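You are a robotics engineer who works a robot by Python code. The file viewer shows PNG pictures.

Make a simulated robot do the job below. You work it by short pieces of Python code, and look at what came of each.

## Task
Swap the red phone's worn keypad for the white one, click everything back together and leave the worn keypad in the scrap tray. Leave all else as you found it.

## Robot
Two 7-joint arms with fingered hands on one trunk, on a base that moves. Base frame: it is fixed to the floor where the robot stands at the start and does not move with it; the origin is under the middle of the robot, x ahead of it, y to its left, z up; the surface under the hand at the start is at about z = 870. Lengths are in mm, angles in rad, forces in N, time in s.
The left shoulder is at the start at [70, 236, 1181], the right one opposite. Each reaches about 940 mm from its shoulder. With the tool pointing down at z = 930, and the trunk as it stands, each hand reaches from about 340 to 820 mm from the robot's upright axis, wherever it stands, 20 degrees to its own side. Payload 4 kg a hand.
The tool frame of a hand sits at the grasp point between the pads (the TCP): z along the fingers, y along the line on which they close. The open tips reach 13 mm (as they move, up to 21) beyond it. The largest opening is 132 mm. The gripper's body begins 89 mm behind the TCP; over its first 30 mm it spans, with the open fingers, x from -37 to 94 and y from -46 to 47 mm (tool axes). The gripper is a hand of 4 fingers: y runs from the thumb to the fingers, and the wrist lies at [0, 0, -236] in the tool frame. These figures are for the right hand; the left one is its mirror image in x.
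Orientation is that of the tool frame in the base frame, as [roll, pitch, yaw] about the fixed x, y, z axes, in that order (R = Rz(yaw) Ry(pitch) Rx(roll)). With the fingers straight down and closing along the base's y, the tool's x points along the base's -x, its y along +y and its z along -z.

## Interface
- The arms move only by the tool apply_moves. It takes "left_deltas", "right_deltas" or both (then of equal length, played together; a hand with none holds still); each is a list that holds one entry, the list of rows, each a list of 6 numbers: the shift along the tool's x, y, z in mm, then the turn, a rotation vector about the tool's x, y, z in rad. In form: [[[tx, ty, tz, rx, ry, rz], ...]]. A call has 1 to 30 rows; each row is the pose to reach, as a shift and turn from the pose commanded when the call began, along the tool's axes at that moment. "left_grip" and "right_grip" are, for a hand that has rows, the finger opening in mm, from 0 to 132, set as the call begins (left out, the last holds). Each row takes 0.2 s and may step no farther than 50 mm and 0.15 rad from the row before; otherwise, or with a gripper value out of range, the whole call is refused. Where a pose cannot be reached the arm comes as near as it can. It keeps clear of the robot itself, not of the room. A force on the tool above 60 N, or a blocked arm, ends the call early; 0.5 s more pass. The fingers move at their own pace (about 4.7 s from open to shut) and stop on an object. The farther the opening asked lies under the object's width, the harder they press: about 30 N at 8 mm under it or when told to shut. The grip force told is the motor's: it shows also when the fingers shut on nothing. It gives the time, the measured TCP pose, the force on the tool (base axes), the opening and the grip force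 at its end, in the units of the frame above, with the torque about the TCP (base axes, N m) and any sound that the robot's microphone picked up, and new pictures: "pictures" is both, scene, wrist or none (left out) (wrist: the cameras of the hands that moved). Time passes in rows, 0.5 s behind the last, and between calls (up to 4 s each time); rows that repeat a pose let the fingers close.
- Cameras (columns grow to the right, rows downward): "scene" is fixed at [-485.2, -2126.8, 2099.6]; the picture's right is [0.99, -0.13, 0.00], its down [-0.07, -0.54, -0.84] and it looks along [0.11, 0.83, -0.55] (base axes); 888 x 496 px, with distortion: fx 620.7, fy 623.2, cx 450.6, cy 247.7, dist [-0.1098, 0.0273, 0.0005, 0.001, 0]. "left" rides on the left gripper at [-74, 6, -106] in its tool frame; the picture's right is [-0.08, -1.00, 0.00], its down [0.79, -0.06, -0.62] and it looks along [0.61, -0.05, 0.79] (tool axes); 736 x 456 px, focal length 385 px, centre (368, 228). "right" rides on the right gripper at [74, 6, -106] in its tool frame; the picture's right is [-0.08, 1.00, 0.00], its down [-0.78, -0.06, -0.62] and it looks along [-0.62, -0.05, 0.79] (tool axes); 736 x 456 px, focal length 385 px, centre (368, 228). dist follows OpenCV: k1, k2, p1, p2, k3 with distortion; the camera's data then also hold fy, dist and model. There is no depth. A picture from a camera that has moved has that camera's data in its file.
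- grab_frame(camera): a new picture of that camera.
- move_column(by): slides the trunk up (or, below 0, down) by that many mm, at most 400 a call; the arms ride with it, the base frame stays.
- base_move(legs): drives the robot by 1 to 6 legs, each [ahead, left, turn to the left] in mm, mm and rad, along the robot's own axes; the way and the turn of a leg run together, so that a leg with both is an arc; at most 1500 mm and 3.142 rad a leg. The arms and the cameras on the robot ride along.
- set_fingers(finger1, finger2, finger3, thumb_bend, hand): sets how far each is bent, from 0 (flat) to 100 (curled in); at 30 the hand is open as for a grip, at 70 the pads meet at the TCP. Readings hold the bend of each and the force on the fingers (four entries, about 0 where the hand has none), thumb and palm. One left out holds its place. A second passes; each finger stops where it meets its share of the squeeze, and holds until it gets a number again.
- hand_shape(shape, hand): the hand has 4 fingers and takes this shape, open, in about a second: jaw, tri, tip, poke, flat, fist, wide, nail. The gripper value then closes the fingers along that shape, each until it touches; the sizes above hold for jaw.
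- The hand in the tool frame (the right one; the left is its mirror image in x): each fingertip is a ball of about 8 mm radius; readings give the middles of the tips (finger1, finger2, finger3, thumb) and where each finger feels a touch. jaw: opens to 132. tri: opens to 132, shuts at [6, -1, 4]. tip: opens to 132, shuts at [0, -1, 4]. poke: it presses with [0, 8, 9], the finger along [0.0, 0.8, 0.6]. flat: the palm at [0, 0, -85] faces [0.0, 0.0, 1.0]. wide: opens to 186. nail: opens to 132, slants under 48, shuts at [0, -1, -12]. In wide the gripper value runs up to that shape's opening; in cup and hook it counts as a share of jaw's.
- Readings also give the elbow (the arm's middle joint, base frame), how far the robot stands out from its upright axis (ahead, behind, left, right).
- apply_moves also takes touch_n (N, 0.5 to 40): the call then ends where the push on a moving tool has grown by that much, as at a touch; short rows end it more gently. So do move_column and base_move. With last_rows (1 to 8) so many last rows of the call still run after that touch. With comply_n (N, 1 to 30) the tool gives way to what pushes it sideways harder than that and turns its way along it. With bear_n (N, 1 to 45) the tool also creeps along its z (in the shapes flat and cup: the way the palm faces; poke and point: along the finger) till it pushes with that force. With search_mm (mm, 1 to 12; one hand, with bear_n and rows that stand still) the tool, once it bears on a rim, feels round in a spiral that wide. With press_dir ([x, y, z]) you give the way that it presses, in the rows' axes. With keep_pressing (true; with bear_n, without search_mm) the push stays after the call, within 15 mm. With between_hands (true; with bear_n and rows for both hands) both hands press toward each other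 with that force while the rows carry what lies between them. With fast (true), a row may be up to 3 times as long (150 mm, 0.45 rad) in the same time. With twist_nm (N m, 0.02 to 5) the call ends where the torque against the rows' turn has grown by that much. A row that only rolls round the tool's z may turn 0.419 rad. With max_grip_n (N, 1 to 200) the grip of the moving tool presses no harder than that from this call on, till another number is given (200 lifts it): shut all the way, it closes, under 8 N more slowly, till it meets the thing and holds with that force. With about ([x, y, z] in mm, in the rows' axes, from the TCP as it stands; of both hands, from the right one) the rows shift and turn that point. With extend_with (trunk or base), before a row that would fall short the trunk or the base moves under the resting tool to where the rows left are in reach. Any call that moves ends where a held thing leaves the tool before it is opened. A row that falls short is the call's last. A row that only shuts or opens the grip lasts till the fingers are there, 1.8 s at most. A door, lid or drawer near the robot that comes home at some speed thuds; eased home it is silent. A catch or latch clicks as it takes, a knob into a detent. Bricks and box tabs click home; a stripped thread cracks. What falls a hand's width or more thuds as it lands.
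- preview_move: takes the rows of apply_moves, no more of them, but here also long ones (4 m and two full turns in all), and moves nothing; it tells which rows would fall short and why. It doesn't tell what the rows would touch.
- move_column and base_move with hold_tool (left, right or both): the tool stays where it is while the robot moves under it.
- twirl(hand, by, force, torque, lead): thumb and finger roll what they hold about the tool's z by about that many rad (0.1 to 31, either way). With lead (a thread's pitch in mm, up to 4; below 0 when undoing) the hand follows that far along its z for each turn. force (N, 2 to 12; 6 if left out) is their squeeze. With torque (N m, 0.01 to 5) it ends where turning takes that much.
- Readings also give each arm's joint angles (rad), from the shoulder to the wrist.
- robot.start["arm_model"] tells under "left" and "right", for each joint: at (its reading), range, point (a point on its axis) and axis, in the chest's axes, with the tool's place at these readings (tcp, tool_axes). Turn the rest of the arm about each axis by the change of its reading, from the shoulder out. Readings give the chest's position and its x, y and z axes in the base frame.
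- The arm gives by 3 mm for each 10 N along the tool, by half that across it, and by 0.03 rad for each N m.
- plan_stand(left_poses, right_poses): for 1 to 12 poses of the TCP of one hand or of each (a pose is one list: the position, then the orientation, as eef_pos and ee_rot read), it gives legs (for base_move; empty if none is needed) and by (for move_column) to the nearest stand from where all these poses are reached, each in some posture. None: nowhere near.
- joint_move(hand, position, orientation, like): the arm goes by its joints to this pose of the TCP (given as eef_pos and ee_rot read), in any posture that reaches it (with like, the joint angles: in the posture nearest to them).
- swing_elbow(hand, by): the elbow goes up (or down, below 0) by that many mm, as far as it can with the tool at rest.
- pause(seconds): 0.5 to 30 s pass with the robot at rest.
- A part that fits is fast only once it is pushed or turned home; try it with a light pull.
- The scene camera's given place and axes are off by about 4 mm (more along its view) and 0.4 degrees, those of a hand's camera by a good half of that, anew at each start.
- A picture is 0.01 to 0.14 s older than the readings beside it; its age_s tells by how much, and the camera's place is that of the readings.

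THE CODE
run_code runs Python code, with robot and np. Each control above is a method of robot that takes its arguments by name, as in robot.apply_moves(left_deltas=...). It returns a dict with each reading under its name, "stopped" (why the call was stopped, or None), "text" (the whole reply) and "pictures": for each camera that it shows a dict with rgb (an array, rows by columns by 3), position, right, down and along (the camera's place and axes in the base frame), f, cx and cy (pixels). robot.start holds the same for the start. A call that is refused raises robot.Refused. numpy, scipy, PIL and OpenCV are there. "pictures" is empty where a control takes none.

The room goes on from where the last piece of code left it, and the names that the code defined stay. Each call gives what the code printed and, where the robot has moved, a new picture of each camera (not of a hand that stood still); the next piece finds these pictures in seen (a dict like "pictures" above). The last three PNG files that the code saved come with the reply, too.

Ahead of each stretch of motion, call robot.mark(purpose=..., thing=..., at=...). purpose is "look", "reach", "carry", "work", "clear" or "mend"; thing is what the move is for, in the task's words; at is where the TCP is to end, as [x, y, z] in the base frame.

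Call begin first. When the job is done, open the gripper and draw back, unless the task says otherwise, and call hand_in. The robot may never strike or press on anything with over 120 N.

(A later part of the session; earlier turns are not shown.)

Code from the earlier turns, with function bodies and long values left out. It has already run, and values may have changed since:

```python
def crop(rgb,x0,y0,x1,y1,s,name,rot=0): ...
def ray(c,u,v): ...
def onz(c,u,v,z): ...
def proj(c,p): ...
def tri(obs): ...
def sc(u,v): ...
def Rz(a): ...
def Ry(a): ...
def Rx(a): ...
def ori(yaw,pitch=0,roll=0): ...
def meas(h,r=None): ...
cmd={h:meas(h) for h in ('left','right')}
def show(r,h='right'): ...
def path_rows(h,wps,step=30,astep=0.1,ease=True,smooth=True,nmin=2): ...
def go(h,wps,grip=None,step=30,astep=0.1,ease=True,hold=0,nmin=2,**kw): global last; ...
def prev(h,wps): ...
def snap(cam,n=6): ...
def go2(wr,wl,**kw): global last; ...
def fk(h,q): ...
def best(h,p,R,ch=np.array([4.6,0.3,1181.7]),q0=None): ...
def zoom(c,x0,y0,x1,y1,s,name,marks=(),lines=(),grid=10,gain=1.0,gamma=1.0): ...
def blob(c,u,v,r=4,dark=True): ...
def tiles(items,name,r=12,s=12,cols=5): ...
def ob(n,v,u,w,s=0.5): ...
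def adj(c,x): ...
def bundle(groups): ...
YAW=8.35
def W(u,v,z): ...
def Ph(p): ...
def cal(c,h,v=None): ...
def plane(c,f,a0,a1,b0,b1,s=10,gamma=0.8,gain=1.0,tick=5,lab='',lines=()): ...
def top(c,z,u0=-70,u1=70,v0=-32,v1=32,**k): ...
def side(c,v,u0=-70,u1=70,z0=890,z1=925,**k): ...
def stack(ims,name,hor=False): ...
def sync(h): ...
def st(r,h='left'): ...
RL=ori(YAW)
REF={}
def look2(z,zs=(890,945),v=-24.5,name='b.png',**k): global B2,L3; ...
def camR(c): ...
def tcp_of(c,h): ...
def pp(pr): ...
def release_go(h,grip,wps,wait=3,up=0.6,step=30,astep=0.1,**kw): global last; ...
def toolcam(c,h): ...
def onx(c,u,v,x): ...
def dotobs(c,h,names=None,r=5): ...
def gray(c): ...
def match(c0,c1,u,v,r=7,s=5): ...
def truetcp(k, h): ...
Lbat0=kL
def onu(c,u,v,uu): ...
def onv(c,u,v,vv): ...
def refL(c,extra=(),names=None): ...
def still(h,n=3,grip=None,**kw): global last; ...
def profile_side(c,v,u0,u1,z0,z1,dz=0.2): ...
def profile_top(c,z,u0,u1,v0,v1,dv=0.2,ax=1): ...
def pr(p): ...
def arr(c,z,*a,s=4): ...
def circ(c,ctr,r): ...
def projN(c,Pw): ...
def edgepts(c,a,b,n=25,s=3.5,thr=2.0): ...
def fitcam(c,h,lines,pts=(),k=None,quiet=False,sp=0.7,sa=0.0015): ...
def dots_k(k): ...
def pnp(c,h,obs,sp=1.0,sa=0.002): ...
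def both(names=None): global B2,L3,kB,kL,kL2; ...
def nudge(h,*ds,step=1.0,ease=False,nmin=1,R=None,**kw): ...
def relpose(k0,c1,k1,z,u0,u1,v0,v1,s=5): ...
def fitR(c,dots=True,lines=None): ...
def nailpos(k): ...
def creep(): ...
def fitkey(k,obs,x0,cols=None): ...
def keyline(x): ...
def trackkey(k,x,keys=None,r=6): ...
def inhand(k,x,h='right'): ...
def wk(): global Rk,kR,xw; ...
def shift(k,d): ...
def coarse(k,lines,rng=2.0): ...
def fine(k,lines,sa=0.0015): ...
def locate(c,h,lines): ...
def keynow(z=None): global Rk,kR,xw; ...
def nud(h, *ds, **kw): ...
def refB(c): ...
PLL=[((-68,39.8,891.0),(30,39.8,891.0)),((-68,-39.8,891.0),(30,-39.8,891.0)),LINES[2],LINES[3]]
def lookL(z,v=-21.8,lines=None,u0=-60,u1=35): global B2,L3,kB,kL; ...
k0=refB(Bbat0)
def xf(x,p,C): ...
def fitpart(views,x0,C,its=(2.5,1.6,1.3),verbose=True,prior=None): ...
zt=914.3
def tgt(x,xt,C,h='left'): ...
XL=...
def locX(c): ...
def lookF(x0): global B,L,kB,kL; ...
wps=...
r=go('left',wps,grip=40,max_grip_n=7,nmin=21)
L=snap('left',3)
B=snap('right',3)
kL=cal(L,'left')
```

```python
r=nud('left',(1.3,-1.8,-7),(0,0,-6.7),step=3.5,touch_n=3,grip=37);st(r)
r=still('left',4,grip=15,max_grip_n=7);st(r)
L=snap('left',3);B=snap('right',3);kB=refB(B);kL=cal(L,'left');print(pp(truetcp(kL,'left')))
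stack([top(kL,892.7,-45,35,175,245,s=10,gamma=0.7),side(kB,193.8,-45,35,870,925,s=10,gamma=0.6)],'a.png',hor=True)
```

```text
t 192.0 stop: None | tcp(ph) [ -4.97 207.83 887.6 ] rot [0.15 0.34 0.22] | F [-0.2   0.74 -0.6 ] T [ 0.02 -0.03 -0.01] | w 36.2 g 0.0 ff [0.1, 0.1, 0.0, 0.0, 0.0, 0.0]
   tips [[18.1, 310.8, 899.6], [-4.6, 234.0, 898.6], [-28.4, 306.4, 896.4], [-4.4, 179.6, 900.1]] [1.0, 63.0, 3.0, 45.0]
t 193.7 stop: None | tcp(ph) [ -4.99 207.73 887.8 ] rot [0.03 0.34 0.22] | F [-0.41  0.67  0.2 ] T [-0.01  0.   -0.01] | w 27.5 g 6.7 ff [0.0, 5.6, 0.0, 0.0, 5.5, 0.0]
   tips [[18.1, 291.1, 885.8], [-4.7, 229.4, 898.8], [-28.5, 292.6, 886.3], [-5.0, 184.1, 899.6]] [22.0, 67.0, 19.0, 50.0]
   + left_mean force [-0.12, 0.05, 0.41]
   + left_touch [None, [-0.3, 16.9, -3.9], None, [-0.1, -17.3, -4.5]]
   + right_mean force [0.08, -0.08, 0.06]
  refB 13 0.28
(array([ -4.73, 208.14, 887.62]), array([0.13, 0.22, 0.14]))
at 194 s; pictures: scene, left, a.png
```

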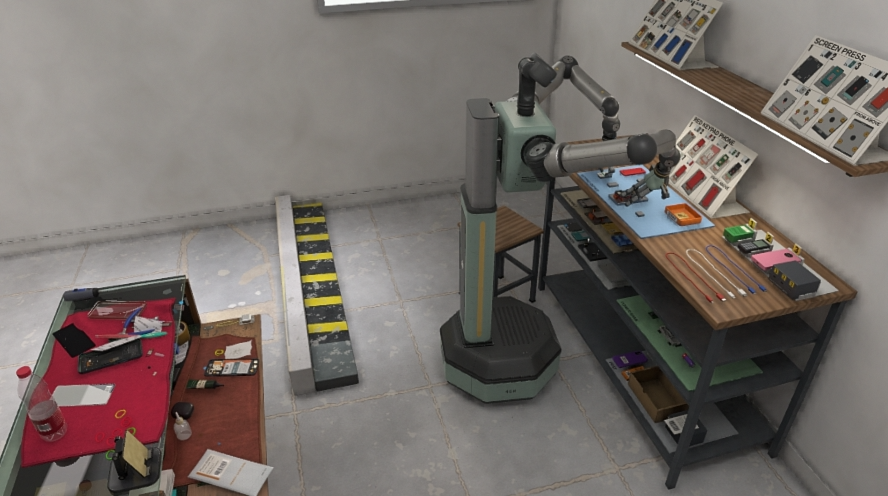

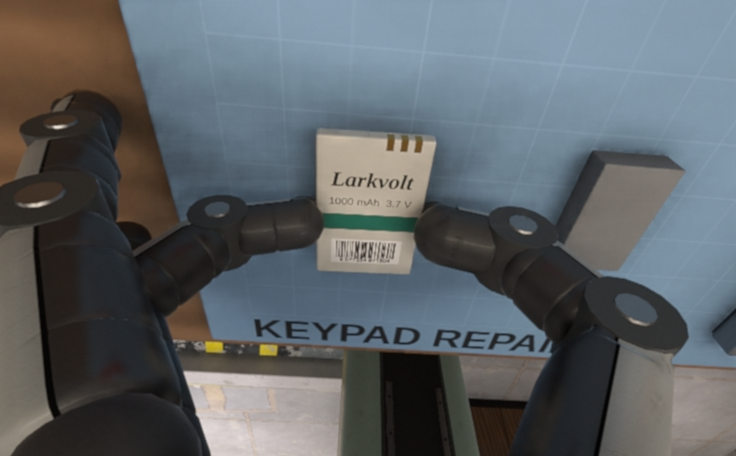

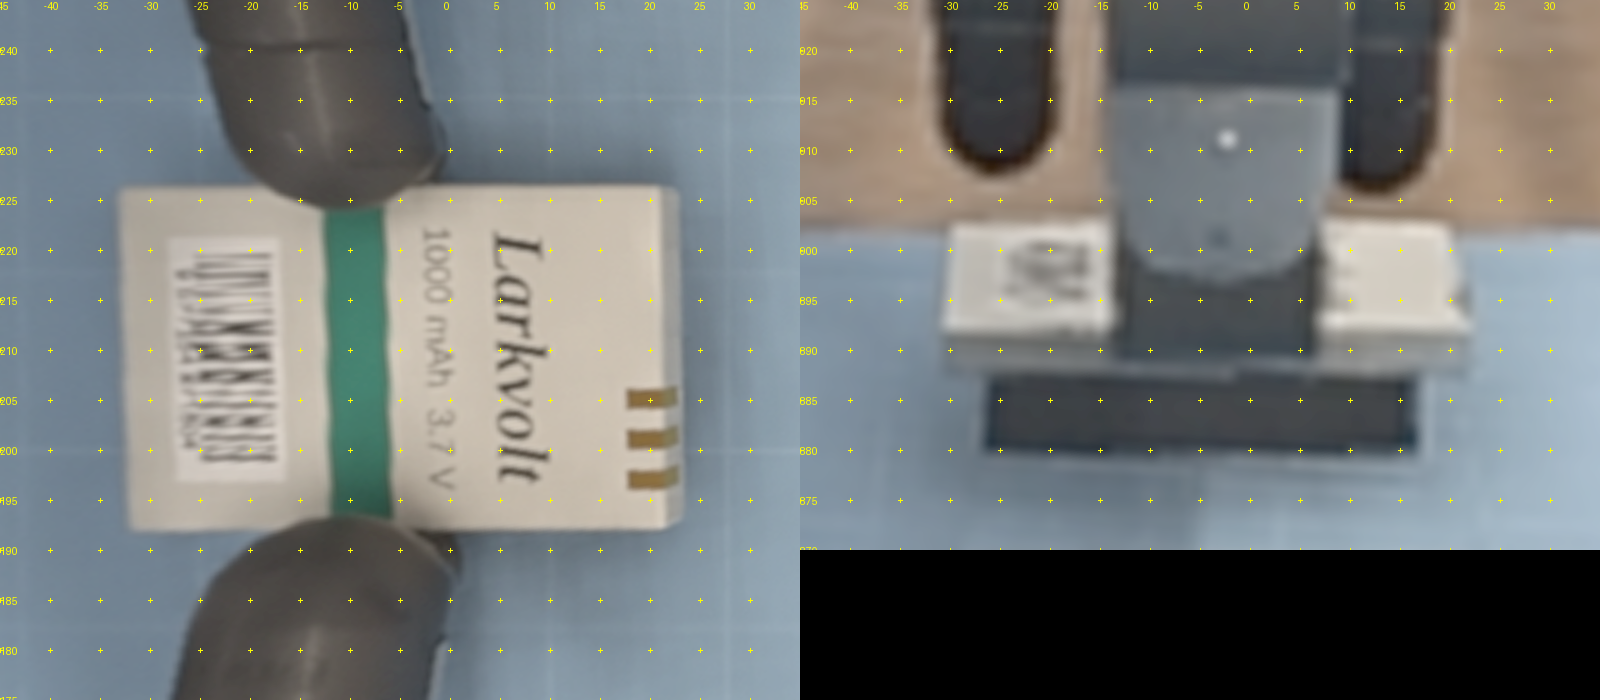

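```python
REF['bat2']=dict(L=L,B=B,pose=cmd['left'],r=r)
p0=Ph(cmd['left'][0]);print(p0)
RB=ori(YAW-0.4)
robot.mark(purpose='carry',thing='battery',at=[float(x) for x in W(-12.3,-1.75,909.3)])
r=go('left',[(W(p0[0],p0[1],901),RL,6),(W(p0[0],p0[1]-15,920),RL,14),(W(-9,110,934),RL,26),(W(-12.3,8,930),RB,24),(W(-12.3,-1.75,925),RB,8),(W(-12.3,-1.75,918.3),RB,4)]);st(r)
L=snap('left',3);B=snap('right',3);kB=refB(B)
PLX=[((-68,39.8,891.0),(40,39.8,891.0)),((-68,-39.8,891.0),(40,-39.8,891.0))]+PLL[2:]+XL[3:]
kL=locX(L)
for p in [(405,143),(365,250)]: print(match(REF['bat2']['L'],L,*p,r=14))
zb=914.0;CBt=(-11.8,0.2,912)
def rect(u0,u1,v0,v1,z): return [((u0+2,v0,z),(u0+13,v0,z)),((u1-13,v0,z),(u1-2,v0,z)),((u0+2,v1,z),(u0+13,v1,z)),((u1-13,v1,z),(u1-2,v1,z)),((u0,v0+2,z),(u0,v1-2,z)),((u1,0,z),(u1,v1-2,z))]
BL=rect(-38.3,14.7,-16.7,17.1,zb)
print('seated');kl0=locate(Lbat0,'left',PLL)
xb0=fitpart([(k0,BL,[]),(kl0,BL,[])],np.zeros(6),CBt)
xb=fitpart([(kB,BL,[]),(kL,BL,[])],[0,0,7.5,0,0,0],CBt,its=(4,2.5,1.6,1.3))
stack([top(kL,zb+xb[2],-70,40,-35,35,s=10,gamma=0.6,tick=10),side(kB,-16.7,-70,40,890,935,s=10,gamma=0.6)],'a.png')
```

```text
[ -4.2 207.6 889.3]
t 198.2 stop: None | tcp(ph) [-12.87  -0.94 918.  ] rot [-0.15  0.52 -0.41] | F [-0.03 -0.2   0.9 ] T [ 0.01 -0.03  0.01] | w 26.8 g 7.0 ff [0.0, 5.1, 0.0, 0.1, 5.1, 0.1]
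   tips [[10.1, 77.9, 913.3], [-12.3, 20.8, 928.9], [-35.3, 77.4, 914.1], [-12.5, -24.2, 930.0]] [25.0, 67.0, 26.0, 50.0]
   + left_touch [None, [0.2, 16.7, -3.9], None, [0.1, -17.0, -4.5]]
  refB 16 0.2
  res [(28, -0.06), (25, 0.21), (11, 0.13), (22, 0.45), (30, 0.11), (30, -0.29), (30, -0.08)]
  coarse [-1.5   0.25  0.5 ] tcp (array([-12.43,  -1.05, 915.81]), array([-0.05,  0.41, -0.39])) cmd (array([-12.3 ,  -1.75, 918.3 ]), array([ 0. ,  0. , -0.4]))
(np.float64(404.2404208034277), np.float64(142.64629620313644), np.float32(0.89728993))
(np.float64(364.6800921857357), np.float64(247.8381291627884), np.float32(0.70633286))
seated
  res [(25, -0.01), (29, 0.06), (16, 0.22), (22, 0.36)]
  coarse (np.float64(1.75), np.float64(-2.0), np.float64(-0.5)) tcp (array([ -6.68,  -1.63, 945.71]), array([ 0.27,  0.19, -0.07])) cmd (array([-12.3 ,  -1.75, 918.3 ]), array([ 0. ,  0. , -0.4]))
  edges [(15, -0.11), (15, 0.09), (15, -0.1), (15, 0.2), (15, 0.31), (15, 0.51), (15, -0.32), (15, -0.9), (15, 0.68), (15, 0.29), (15, 0.01), (15, -0.48)]
  pts []
  pose [ 0.28 -0.64  0.21 -0.13  0.41  0.19]
  edges [(15, 0.0), (15, -0.2), (10, -0.06), (15, -0.11), (15, -0.1), (15, 0.01), (15, -0.31), (15, -0.21), (15, 0.29), (15, 0.19), (15, -0.1), (15, 0.1)]
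  pts []
  pose [ 0.02  0.08  8.74  0.27  0.13 -0.39]
at 198 s; pictures: scene, left, a.png
```

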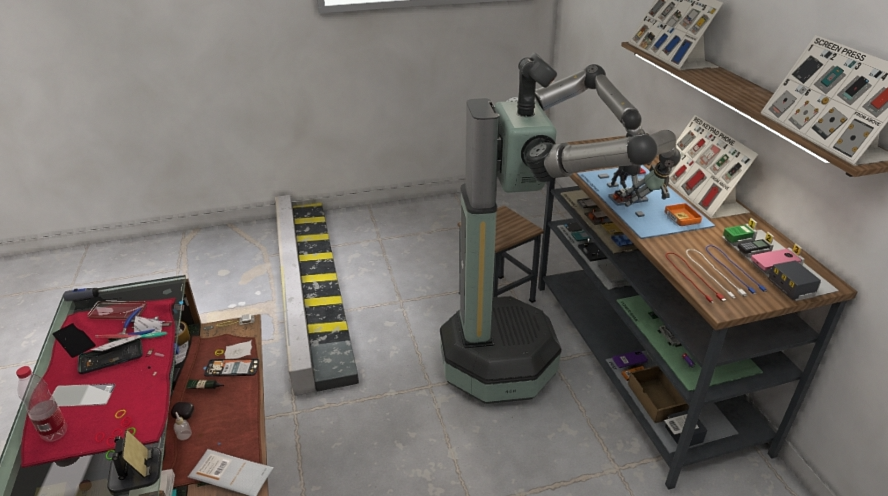

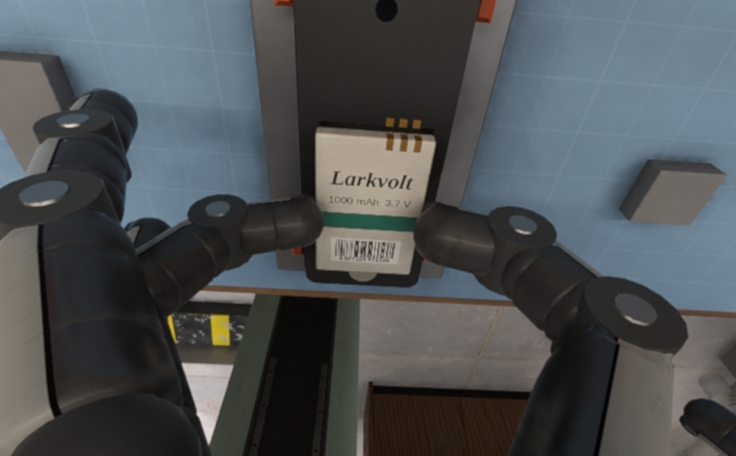

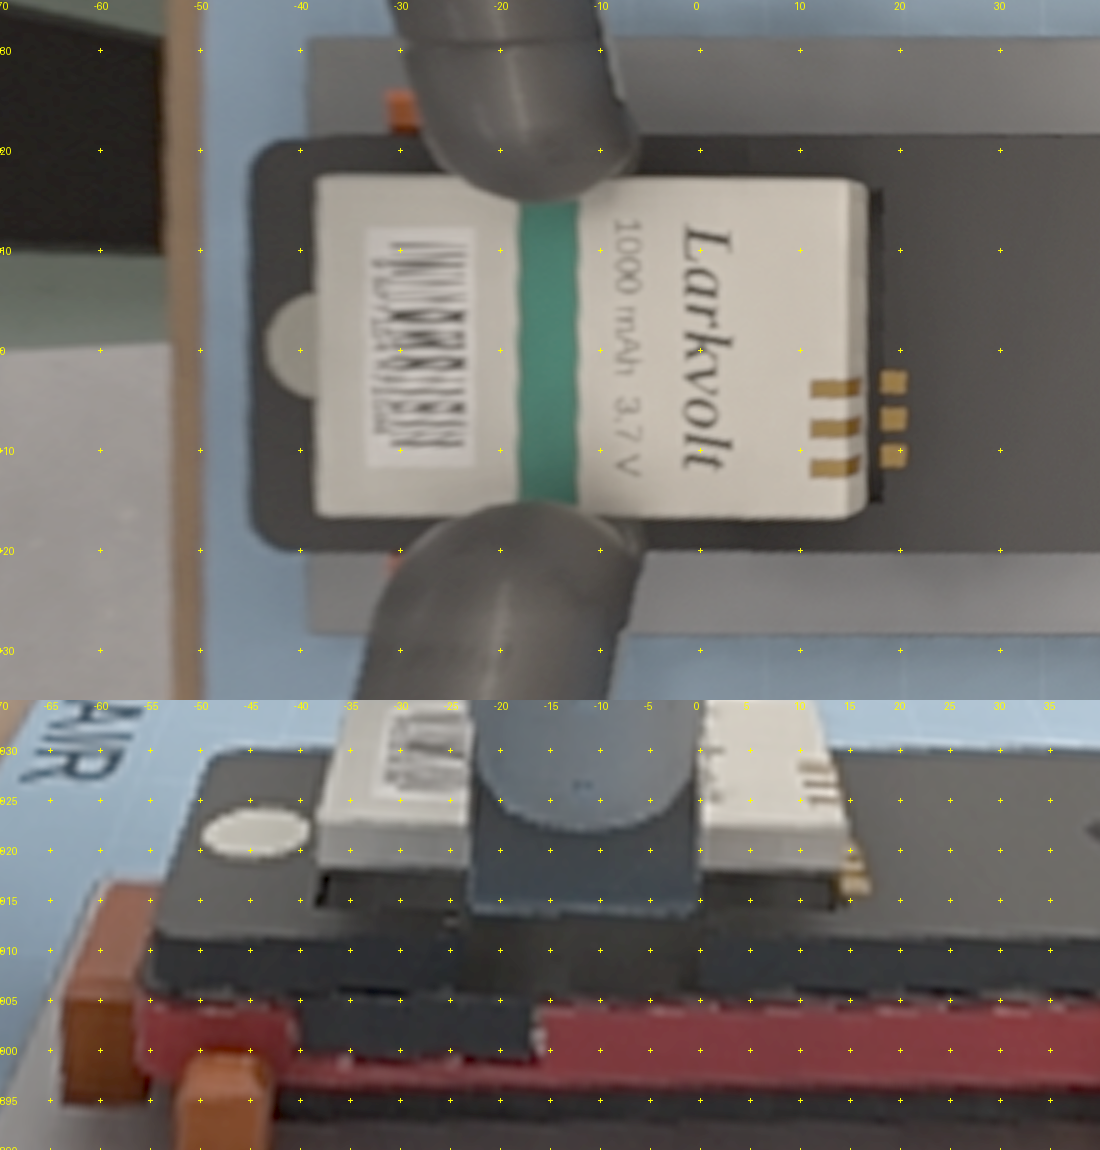

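```python
for k in (REF['bay']['k'],kL):
    o=[]
    for p in [(16.2,-3.8),(16.2,-7.8),(16.2,-11.8)]:
        q=proj(k,W(*p,zt));o.append(Ph(onz(k,*blob(k,q[0],q[1],6,False),zt))[:2].round(2))
    print(o)
kb_=REF['bay']['k']
for a,b in [((-38.2,-14,zt),(-38.2,14,zt)),((15.1,0,zt),(15.1,15,zt)),((4,17.2,zt),(14,17.2,zt)),((4,-16.9,zt),(14,-16.9,zt))]:
    e=edgepts(kb_,a,b,15,2.5,0.5);print(len(e),np.median([Ph(onz(kb_,*q,zt)) for p,q,n in e],0).round(2))
for a,b in BL:
    e=edgepts(kL,xf(xb,a,np.array(CBt)),xf(xb,b,np.array(CBt)),15,2.5,0.5);print('bat',len(e),np.median([Ph(onz(kL,*q,p[2])) for p,q,n in e],0).round(2))
stack([side(kB,-16.9,-45,-25,908,926,s=40,gamma=0.6,tick=1),side(kB,-16.9,2,22,908,926,s=40,gamma=0.6,tick=1)],'a.png',hor=True)
```

```text
[array([16.16, -3.91]), array([16.18, -7.9 ]), array([ 16.18, -11.88])]
[array([15.85, -3.92]), array([15.87, -7.91]), array([ 15.85, -11.89])]
14 [-38.2   0.  914.3]
15 [ 15.14   7.5  914.3 ]
15 [  8.98  17.3  914.3 ]
15 [  8.98 -17.04 914.3 ]
bat 15 [-30.92 -16.61 922.7 ]
bat 15 [  7.1  -16.83 922.62]
bat 15 [-30.67  17.41 922.86]
bat 15 [  7.33  17.1  922.78]
bat 15 [-38.2    0.46 922.8 ]
bat 15 [ 14.74   7.44 922.71]
at 198 s; pictures: a.png
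```

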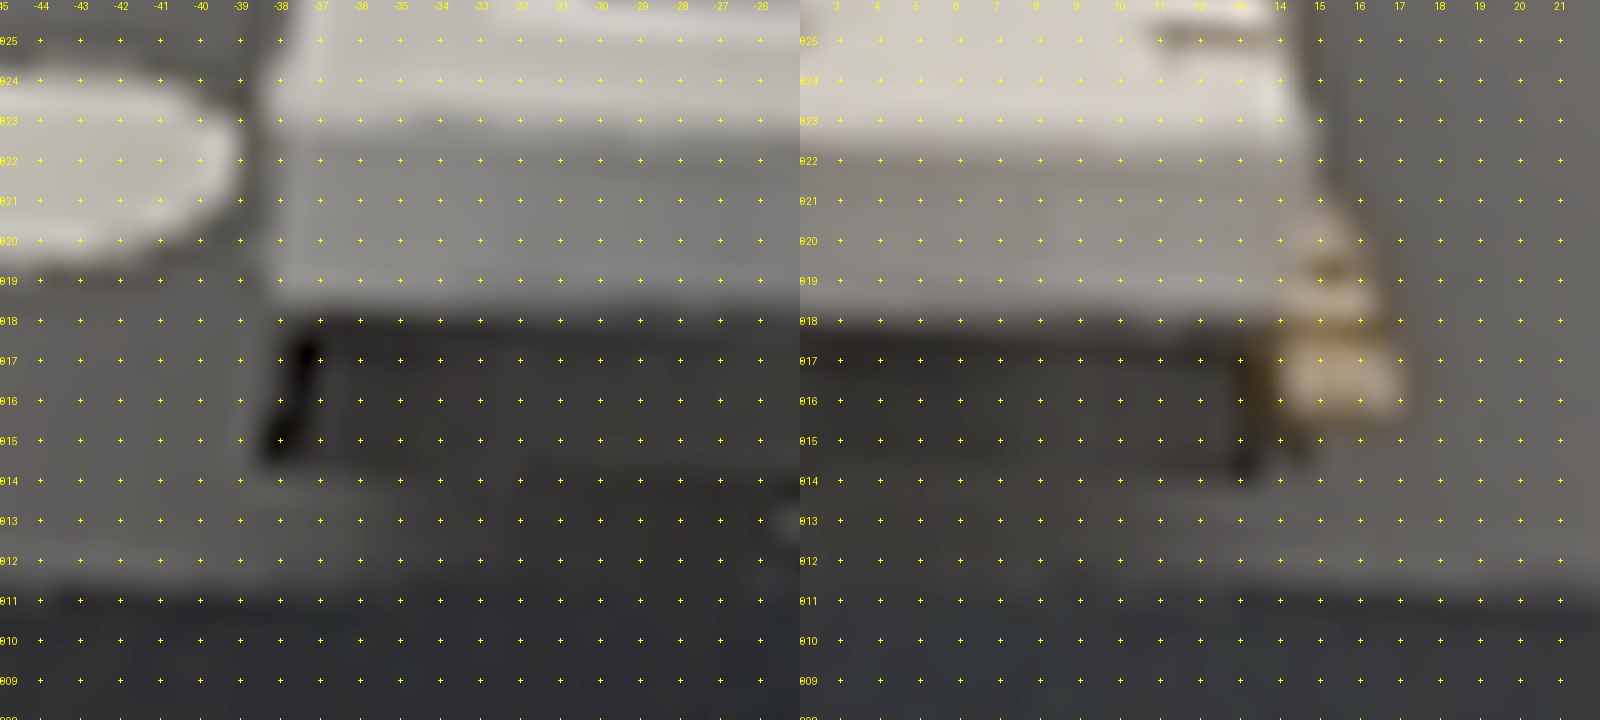

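```python
w1=tgt(xb,[-0.08,-0.08,5.6,0,0,0.05],CBt)
r=go('left',[w1+(1.1,)],ease=False,touch_n=2);st(r)
def lookBt(x0):
    global L,B,kB,kL
    L=snap('left',3);B=snap('right',3);kB=refB(B);kL=locX(L)
    o=[]
    for p in [(16.2,-3.8),(16.2,-7.8),(16.2,-11.8)]:
        q=proj(kL,W(*p,zt));o.append(Ph(onz(kL,*blob(kL,q[0],q[1]-1,4.5,False),zt))[:2].round(2))
    print('  contacts',np.mean(o,0))
    x=fitpart([(kB,BL,[]),(kL,BL,[])],x0,CBt,its=(3,2,1.3))
    stack([top(kL,zb+x[2],-70,40,-35,35,s=12,gamma=0.6,tick=10),side(kB,-16.7,-70,40,890,935,s=12,gamma=0.6)],'a.png')
    return x
xb=lookBt([0,0,5.6,0,0,0])
```

```text
t 199.0 stop: None | tcp(ph) [-11.94  -0.77 915.8 ] rot [-0.09 -0.06  0.22] | F [-0.37 -0.45 -0.5 ] T [-0.01  0.   -0.01] | w 26.8 g 6.8 ff [0.0, 5.0, 0.0, 0.0, 4.9, 0.0]
   tips [[10.3, 78.3, 911.4], [-11.7, 20.9, 926.8], [-35.1, 77.3, 911.8], [-11.5, -24.1, 927.7]] [25.0, 67.0, 26.0, 50.0]
   + left_touch [None, [0.5, 16.4, -3.0], None, [0.0, -17.3, -4.7]]
  refB 16 0.21
  res [(25, -0.19), (26, 0.45), (15, -0.1), (20, 0.39), (30, 0.1), (30, -0.29), (30, -0.1)]
  coarse [-2.  -2.   0.5] tcp (array([-11.55,  -0.75, 912.98]), array([-0.19,  0.01,  0.16])) cmd (array([-12.38,  -1.93, 915.16]), array([-0.27, -0.13,  0.04]))
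  contacts [15.85 -7.87]
  edges [(15, -0.01), (15, -0.19), (13, -0.12), (15, -0.01), (15, 0.1), (15, 0.11), (15, -0.39), (15, -0.2), (15, 0.3), (15, 0.2), (15, -0.11), (15, 0.01)]
  pts []
  pose [ 0.85  0.4   5.93  0.14 -0.33  0.16]
at 199 s; pictures: scene, a.png
```

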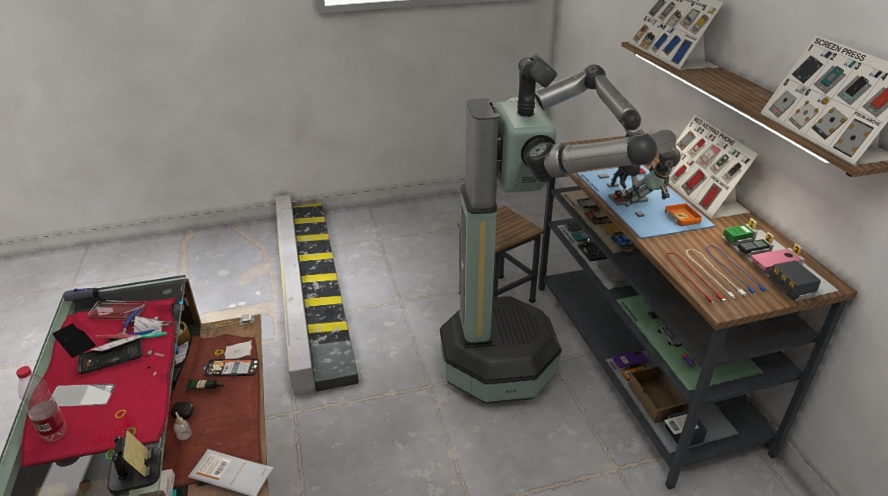

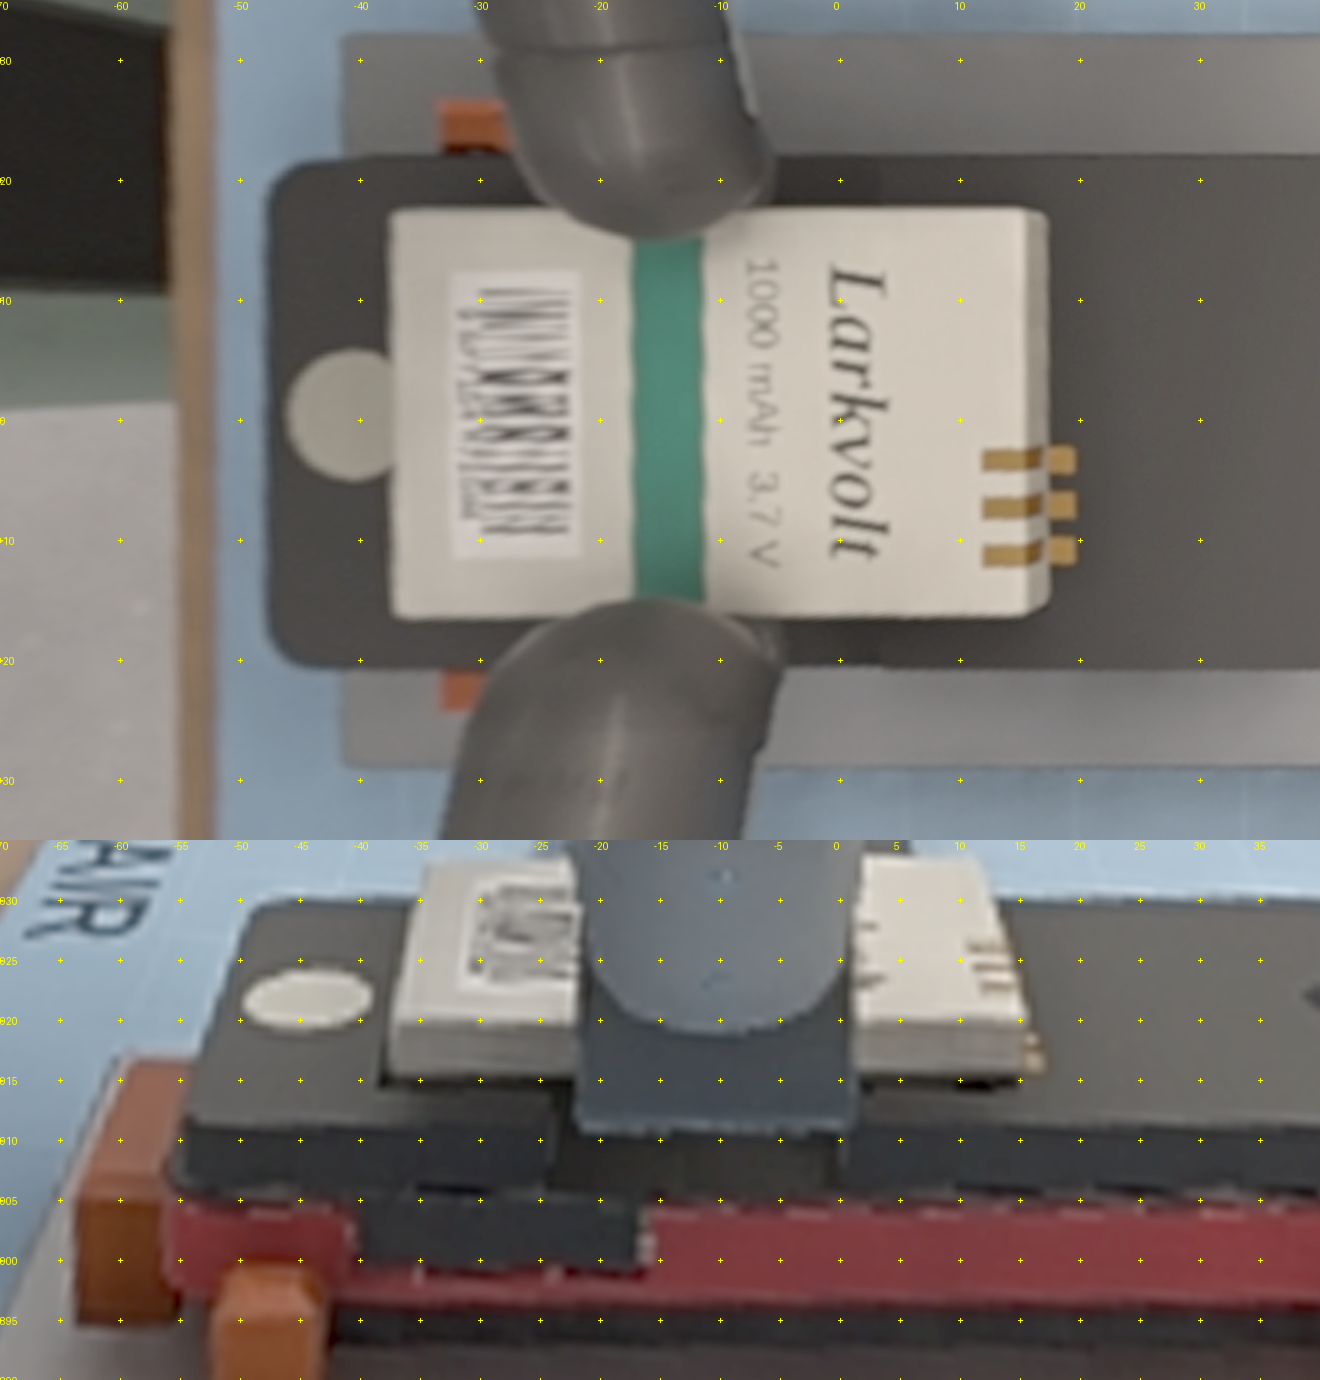

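```python
r=nud('left',(-0.9,-0.45,-0.55),step=0.7,touch_n=2);st(r)
xb=lookBt([0,0,5.4,0,-0.2,0])
```

```text
t 199.8 stop: None | tcp(ph) [-12.45  -2.21 914.9 ] rot [-0.21 -0.06  0.22] | F [ 0.84  0.18 -0.4 ] T [0.01 0.02 0.  ] | w 26.8 g 7.2 ff [0.1, 5.0, 0.0, 0.1, 5.0, 0.0]
   tips [[9.7, 76.9, 910.3], [-12.2, 19.5, 925.8], [-35.7, 75.9, 910.7], [-12.0, -25.5, 926.9]] [25.0, 67.0, 26.0, 50.0]
   + left_touch [None, [-0.1, 17.8, -2.7], None, [0.1, -16.6, -4.0]]
  refB 16 0.2
  res [(23, -0.11), (28, 0.59), (16, 0.16), (21, 0.3), (30, 0.0), (30, -0.1), (30, -0.1)]
  coarse [0.25 0.   0.  ] tcp (array([-13.3 ,  -1.05, 912.51]), array([-0.23,  0.04,  0.21])) cmd (array([-13.28,  -2.38, 914.61]), array([-0.27, -0.13,  0.04]))
  contacts [15.83 -7.83]
  edges [(15, 0.0), (15, -0.17), (15, 0.05), (15, -0.03), (15, 0.09), (15, 0.0), (15, -0.32), (15, -0.12), (15, 0.27), (15, 0.19), (15, -0.01), (15, -0.0)]
  pts []
  pose [-0.86  0.1   5.5   0.21 -0.37  0.22]
at 200 s; pictures: scene, a.png
```

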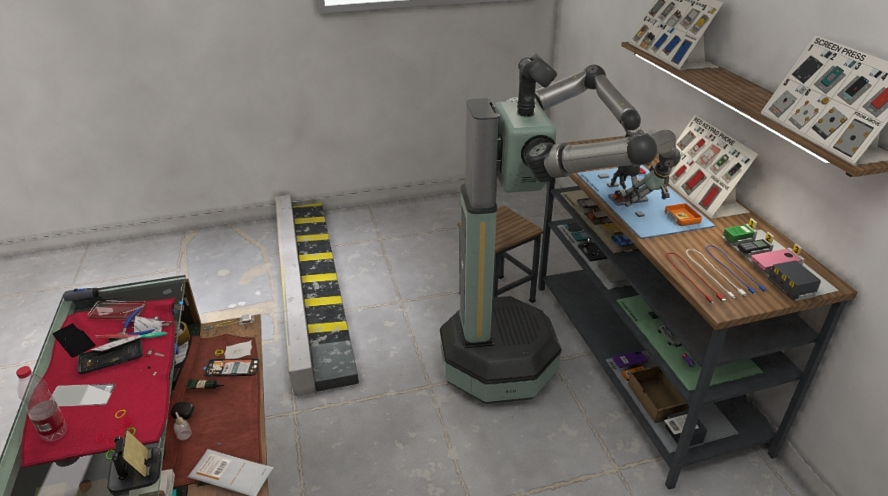

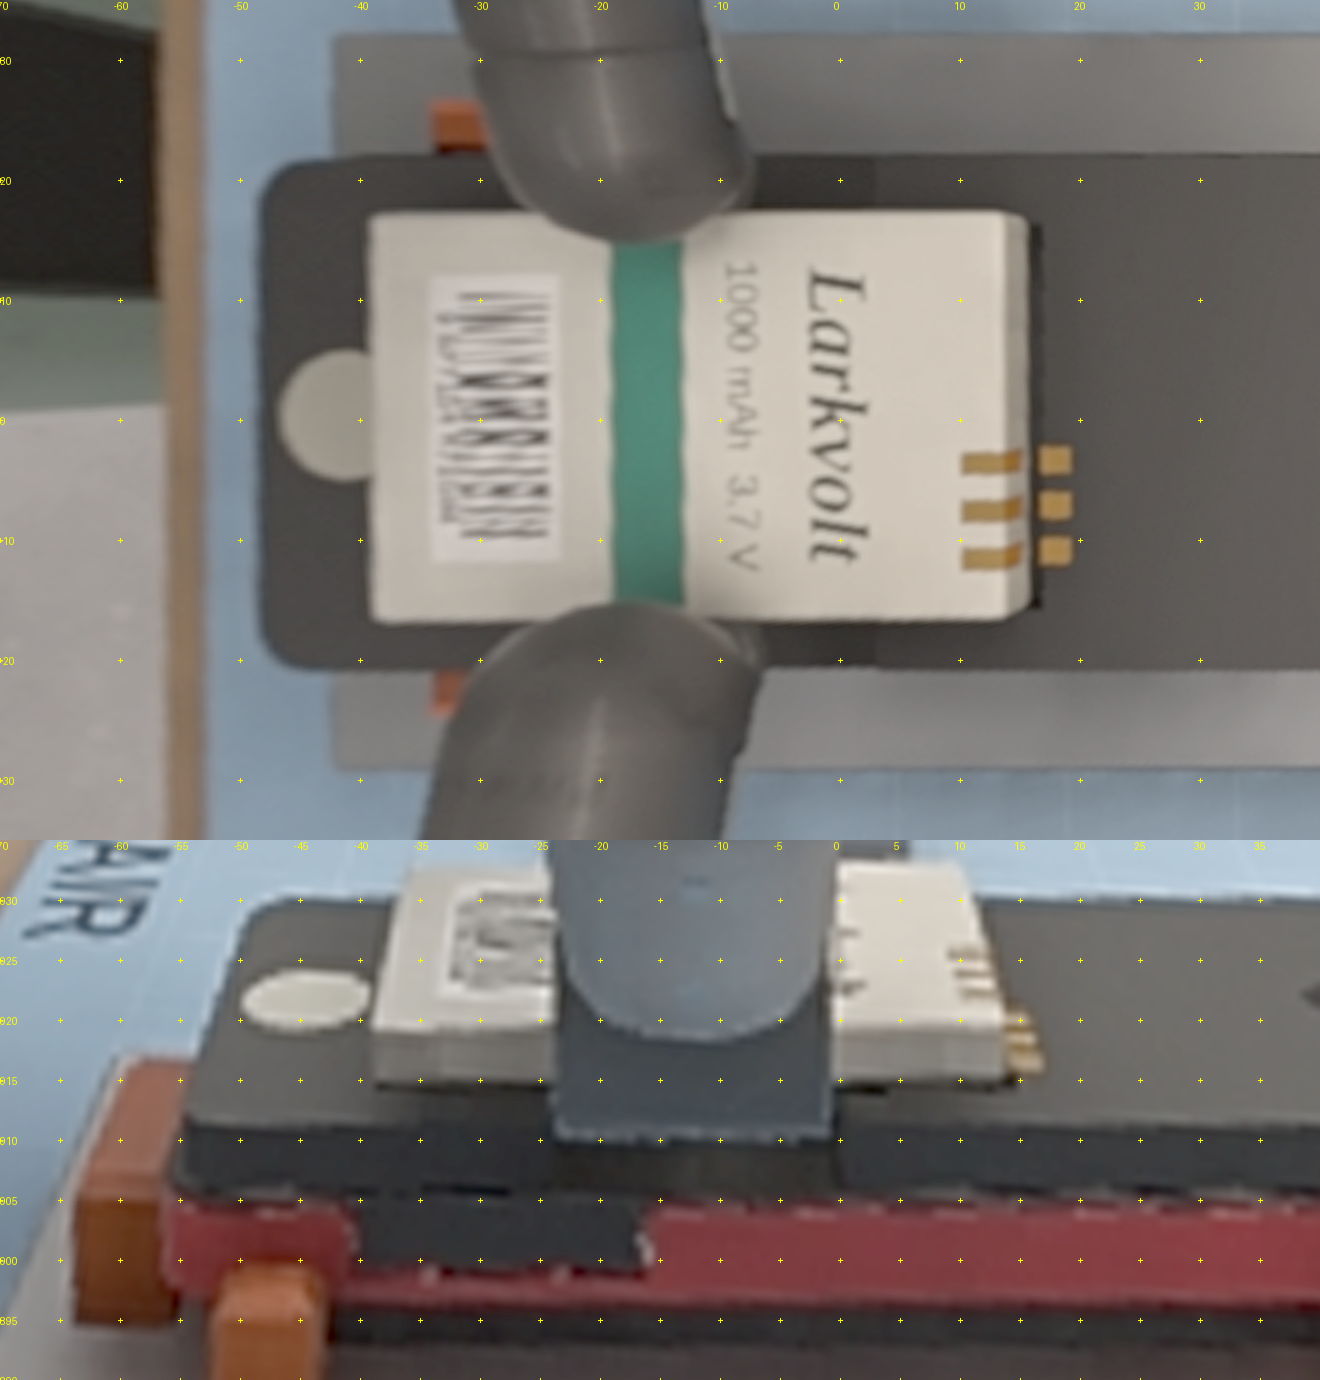

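```python
r=nud('left',(0.6,-0.08,-0.35),(0,0,-1.2),step=0.6,touch_n=1.8);st(r)
xb=lookBt([0,0,4.3,0,-0.2,0])
```

```text
t 200.8 stop: None | tcp(ph) [-11.99  -0.46 913.1 ] rot [-0.09 -0.06  0.22] | F [-0.3   0.04 -0.8 ] T [ 0.01  0.05 -0.06] | w 26.8 g 7.1 ff [0.0, 5.4, 0.0, 0.1, 5.0, 0.0]
   tips [[10.2, 78.6, 908.7], [-11.8, 21.3, 924.1], [-35.2, 77.6, 909.1], [-11.5, -23.7, 925.0]] [25.0, 67.0, 26.0, 50.0]
   + left_touch [None, [0.5, 17.4, -3.4], None, [-0.5, -16.7, -3.6]]
  refB 16 0.25
  res [(25, -0.03), (22, 0.4), (13, 0.0), (21, 0.39), (30, 0.1), (30, -0.3), (30, -0.1)]
  coarse [-0.75  0.25  0.5 ] tcp (array([-12.66,  -1.63, 910.67]), array([-0.1 ,  0.01,  0.08])) cmd (array([-12.68,  -2.46, 913.06]), array([-0.27, -0.13,  0.04]))
  contacts [15.98 -7.96]
  edges [(15, -0.1), (15, -0.1), (15, 0.01), (15, 0.0), (15, 0.1), (15, 0.2), (15, -0.3), (15, -0.2), (15, 0.2), (15, 0.2), (15, -0.09), (15, -0.0)]
  pts []
  pose [-0.26 -0.47  3.6   0.25 -0.21  0.05]
at 201 s; pictures: scene, a.png
```

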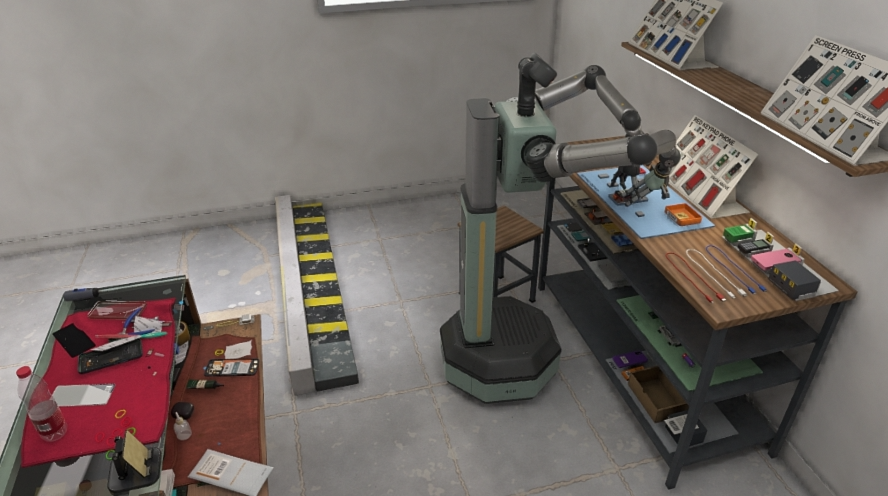

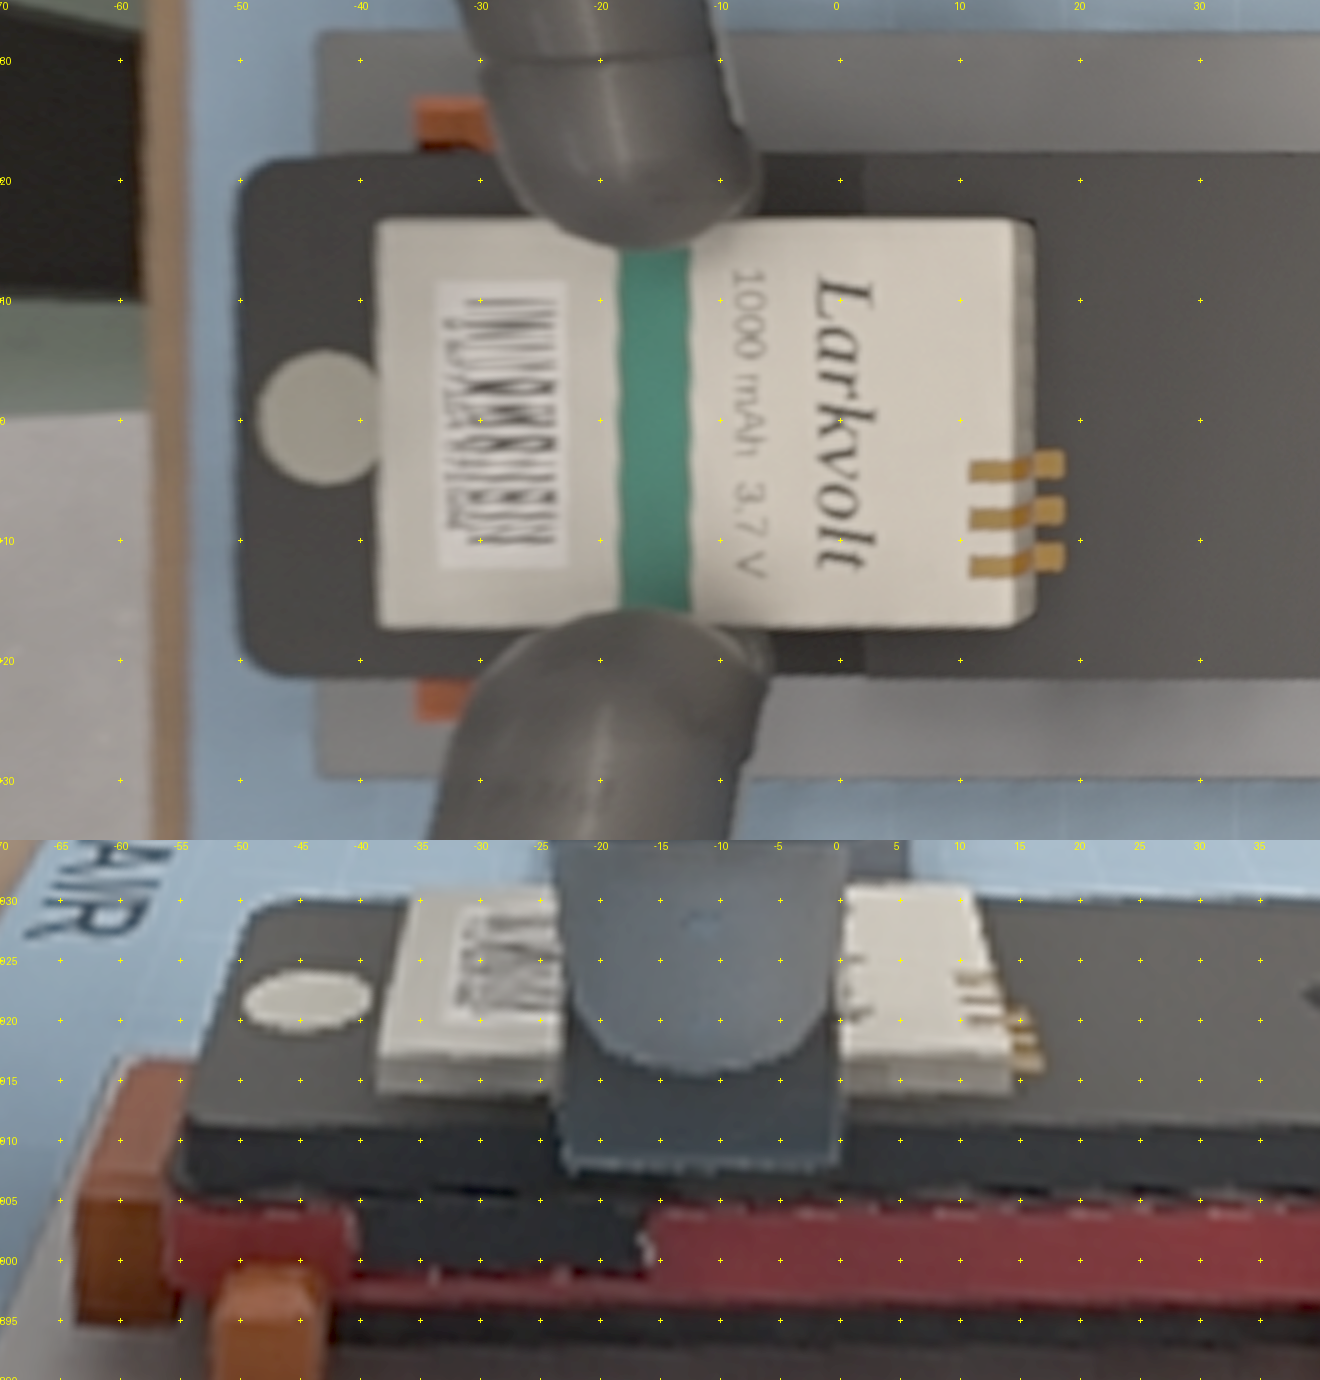

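```python
robot.mark(purpose='work',thing='battery',at=[float(v) for v in cmd['left'][0]+[0,0,-4]])
r=nud('left',(0.1,0.3,-1.0),(0,0,-4.0),step=1.0,touch_n=5);st(r)
xb=lookBt([0,0,0.3,0,0,0])
```

```text
t 202.2 stop: None | tcp(ph) [-12.93  -0.63 909.8 ] rot [-0.21 -0.06  0.22] | F [-1.06 -0.35  3.4 ] T [-0.02  0.01 -0.03] | w 27.0 g 7.4 ff [0.0, 6.5, 0.0, 0.0, 6.7, 0.1]
   tips [[9.3, 78.4, 905.2], [-12.7, 21.1, 920.7], [-36.1, 77.5, 905.6], [-12.5, -23.9, 921.8]] [25.0, 67.0, 26.0, 50.0]
   + left_touch [None, [-0.3, 17.4, -3.2], None, [-0.2, -16.4, -3.9]]
   + heard snap
  refB 16 0.19
  res [(25, -0.2), (24, 0.5), (16, 0.29), (20, 0.21), (27, 0.1), (30, -0.1), (30, -0.1)]
  coarse [0. 0. 0.] tcp (array([-12.44,  -1.28, 906.83]), array([-0.14,  0.04,  0.09])) cmd (array([-12.58,  -2.16, 908.06]), array([-0.27, -0.13,  0.04]))
  contacts [15.87 -7.96]
  edges [(15, 0.11), (15, 0.01), (15, 0.1), (15, 0.09), (15, 0.0), (15, 0.1), (15, 0.11), (15, 0.1), (15, -0.09), (15, -0.1), (15, -0.1), (15, 0.01)]
  pts []
  pose [-0.03 -0.17 -0.04  0.16 -0.08  0.14]
at 202 s; pictures: scene, left, a.png
```

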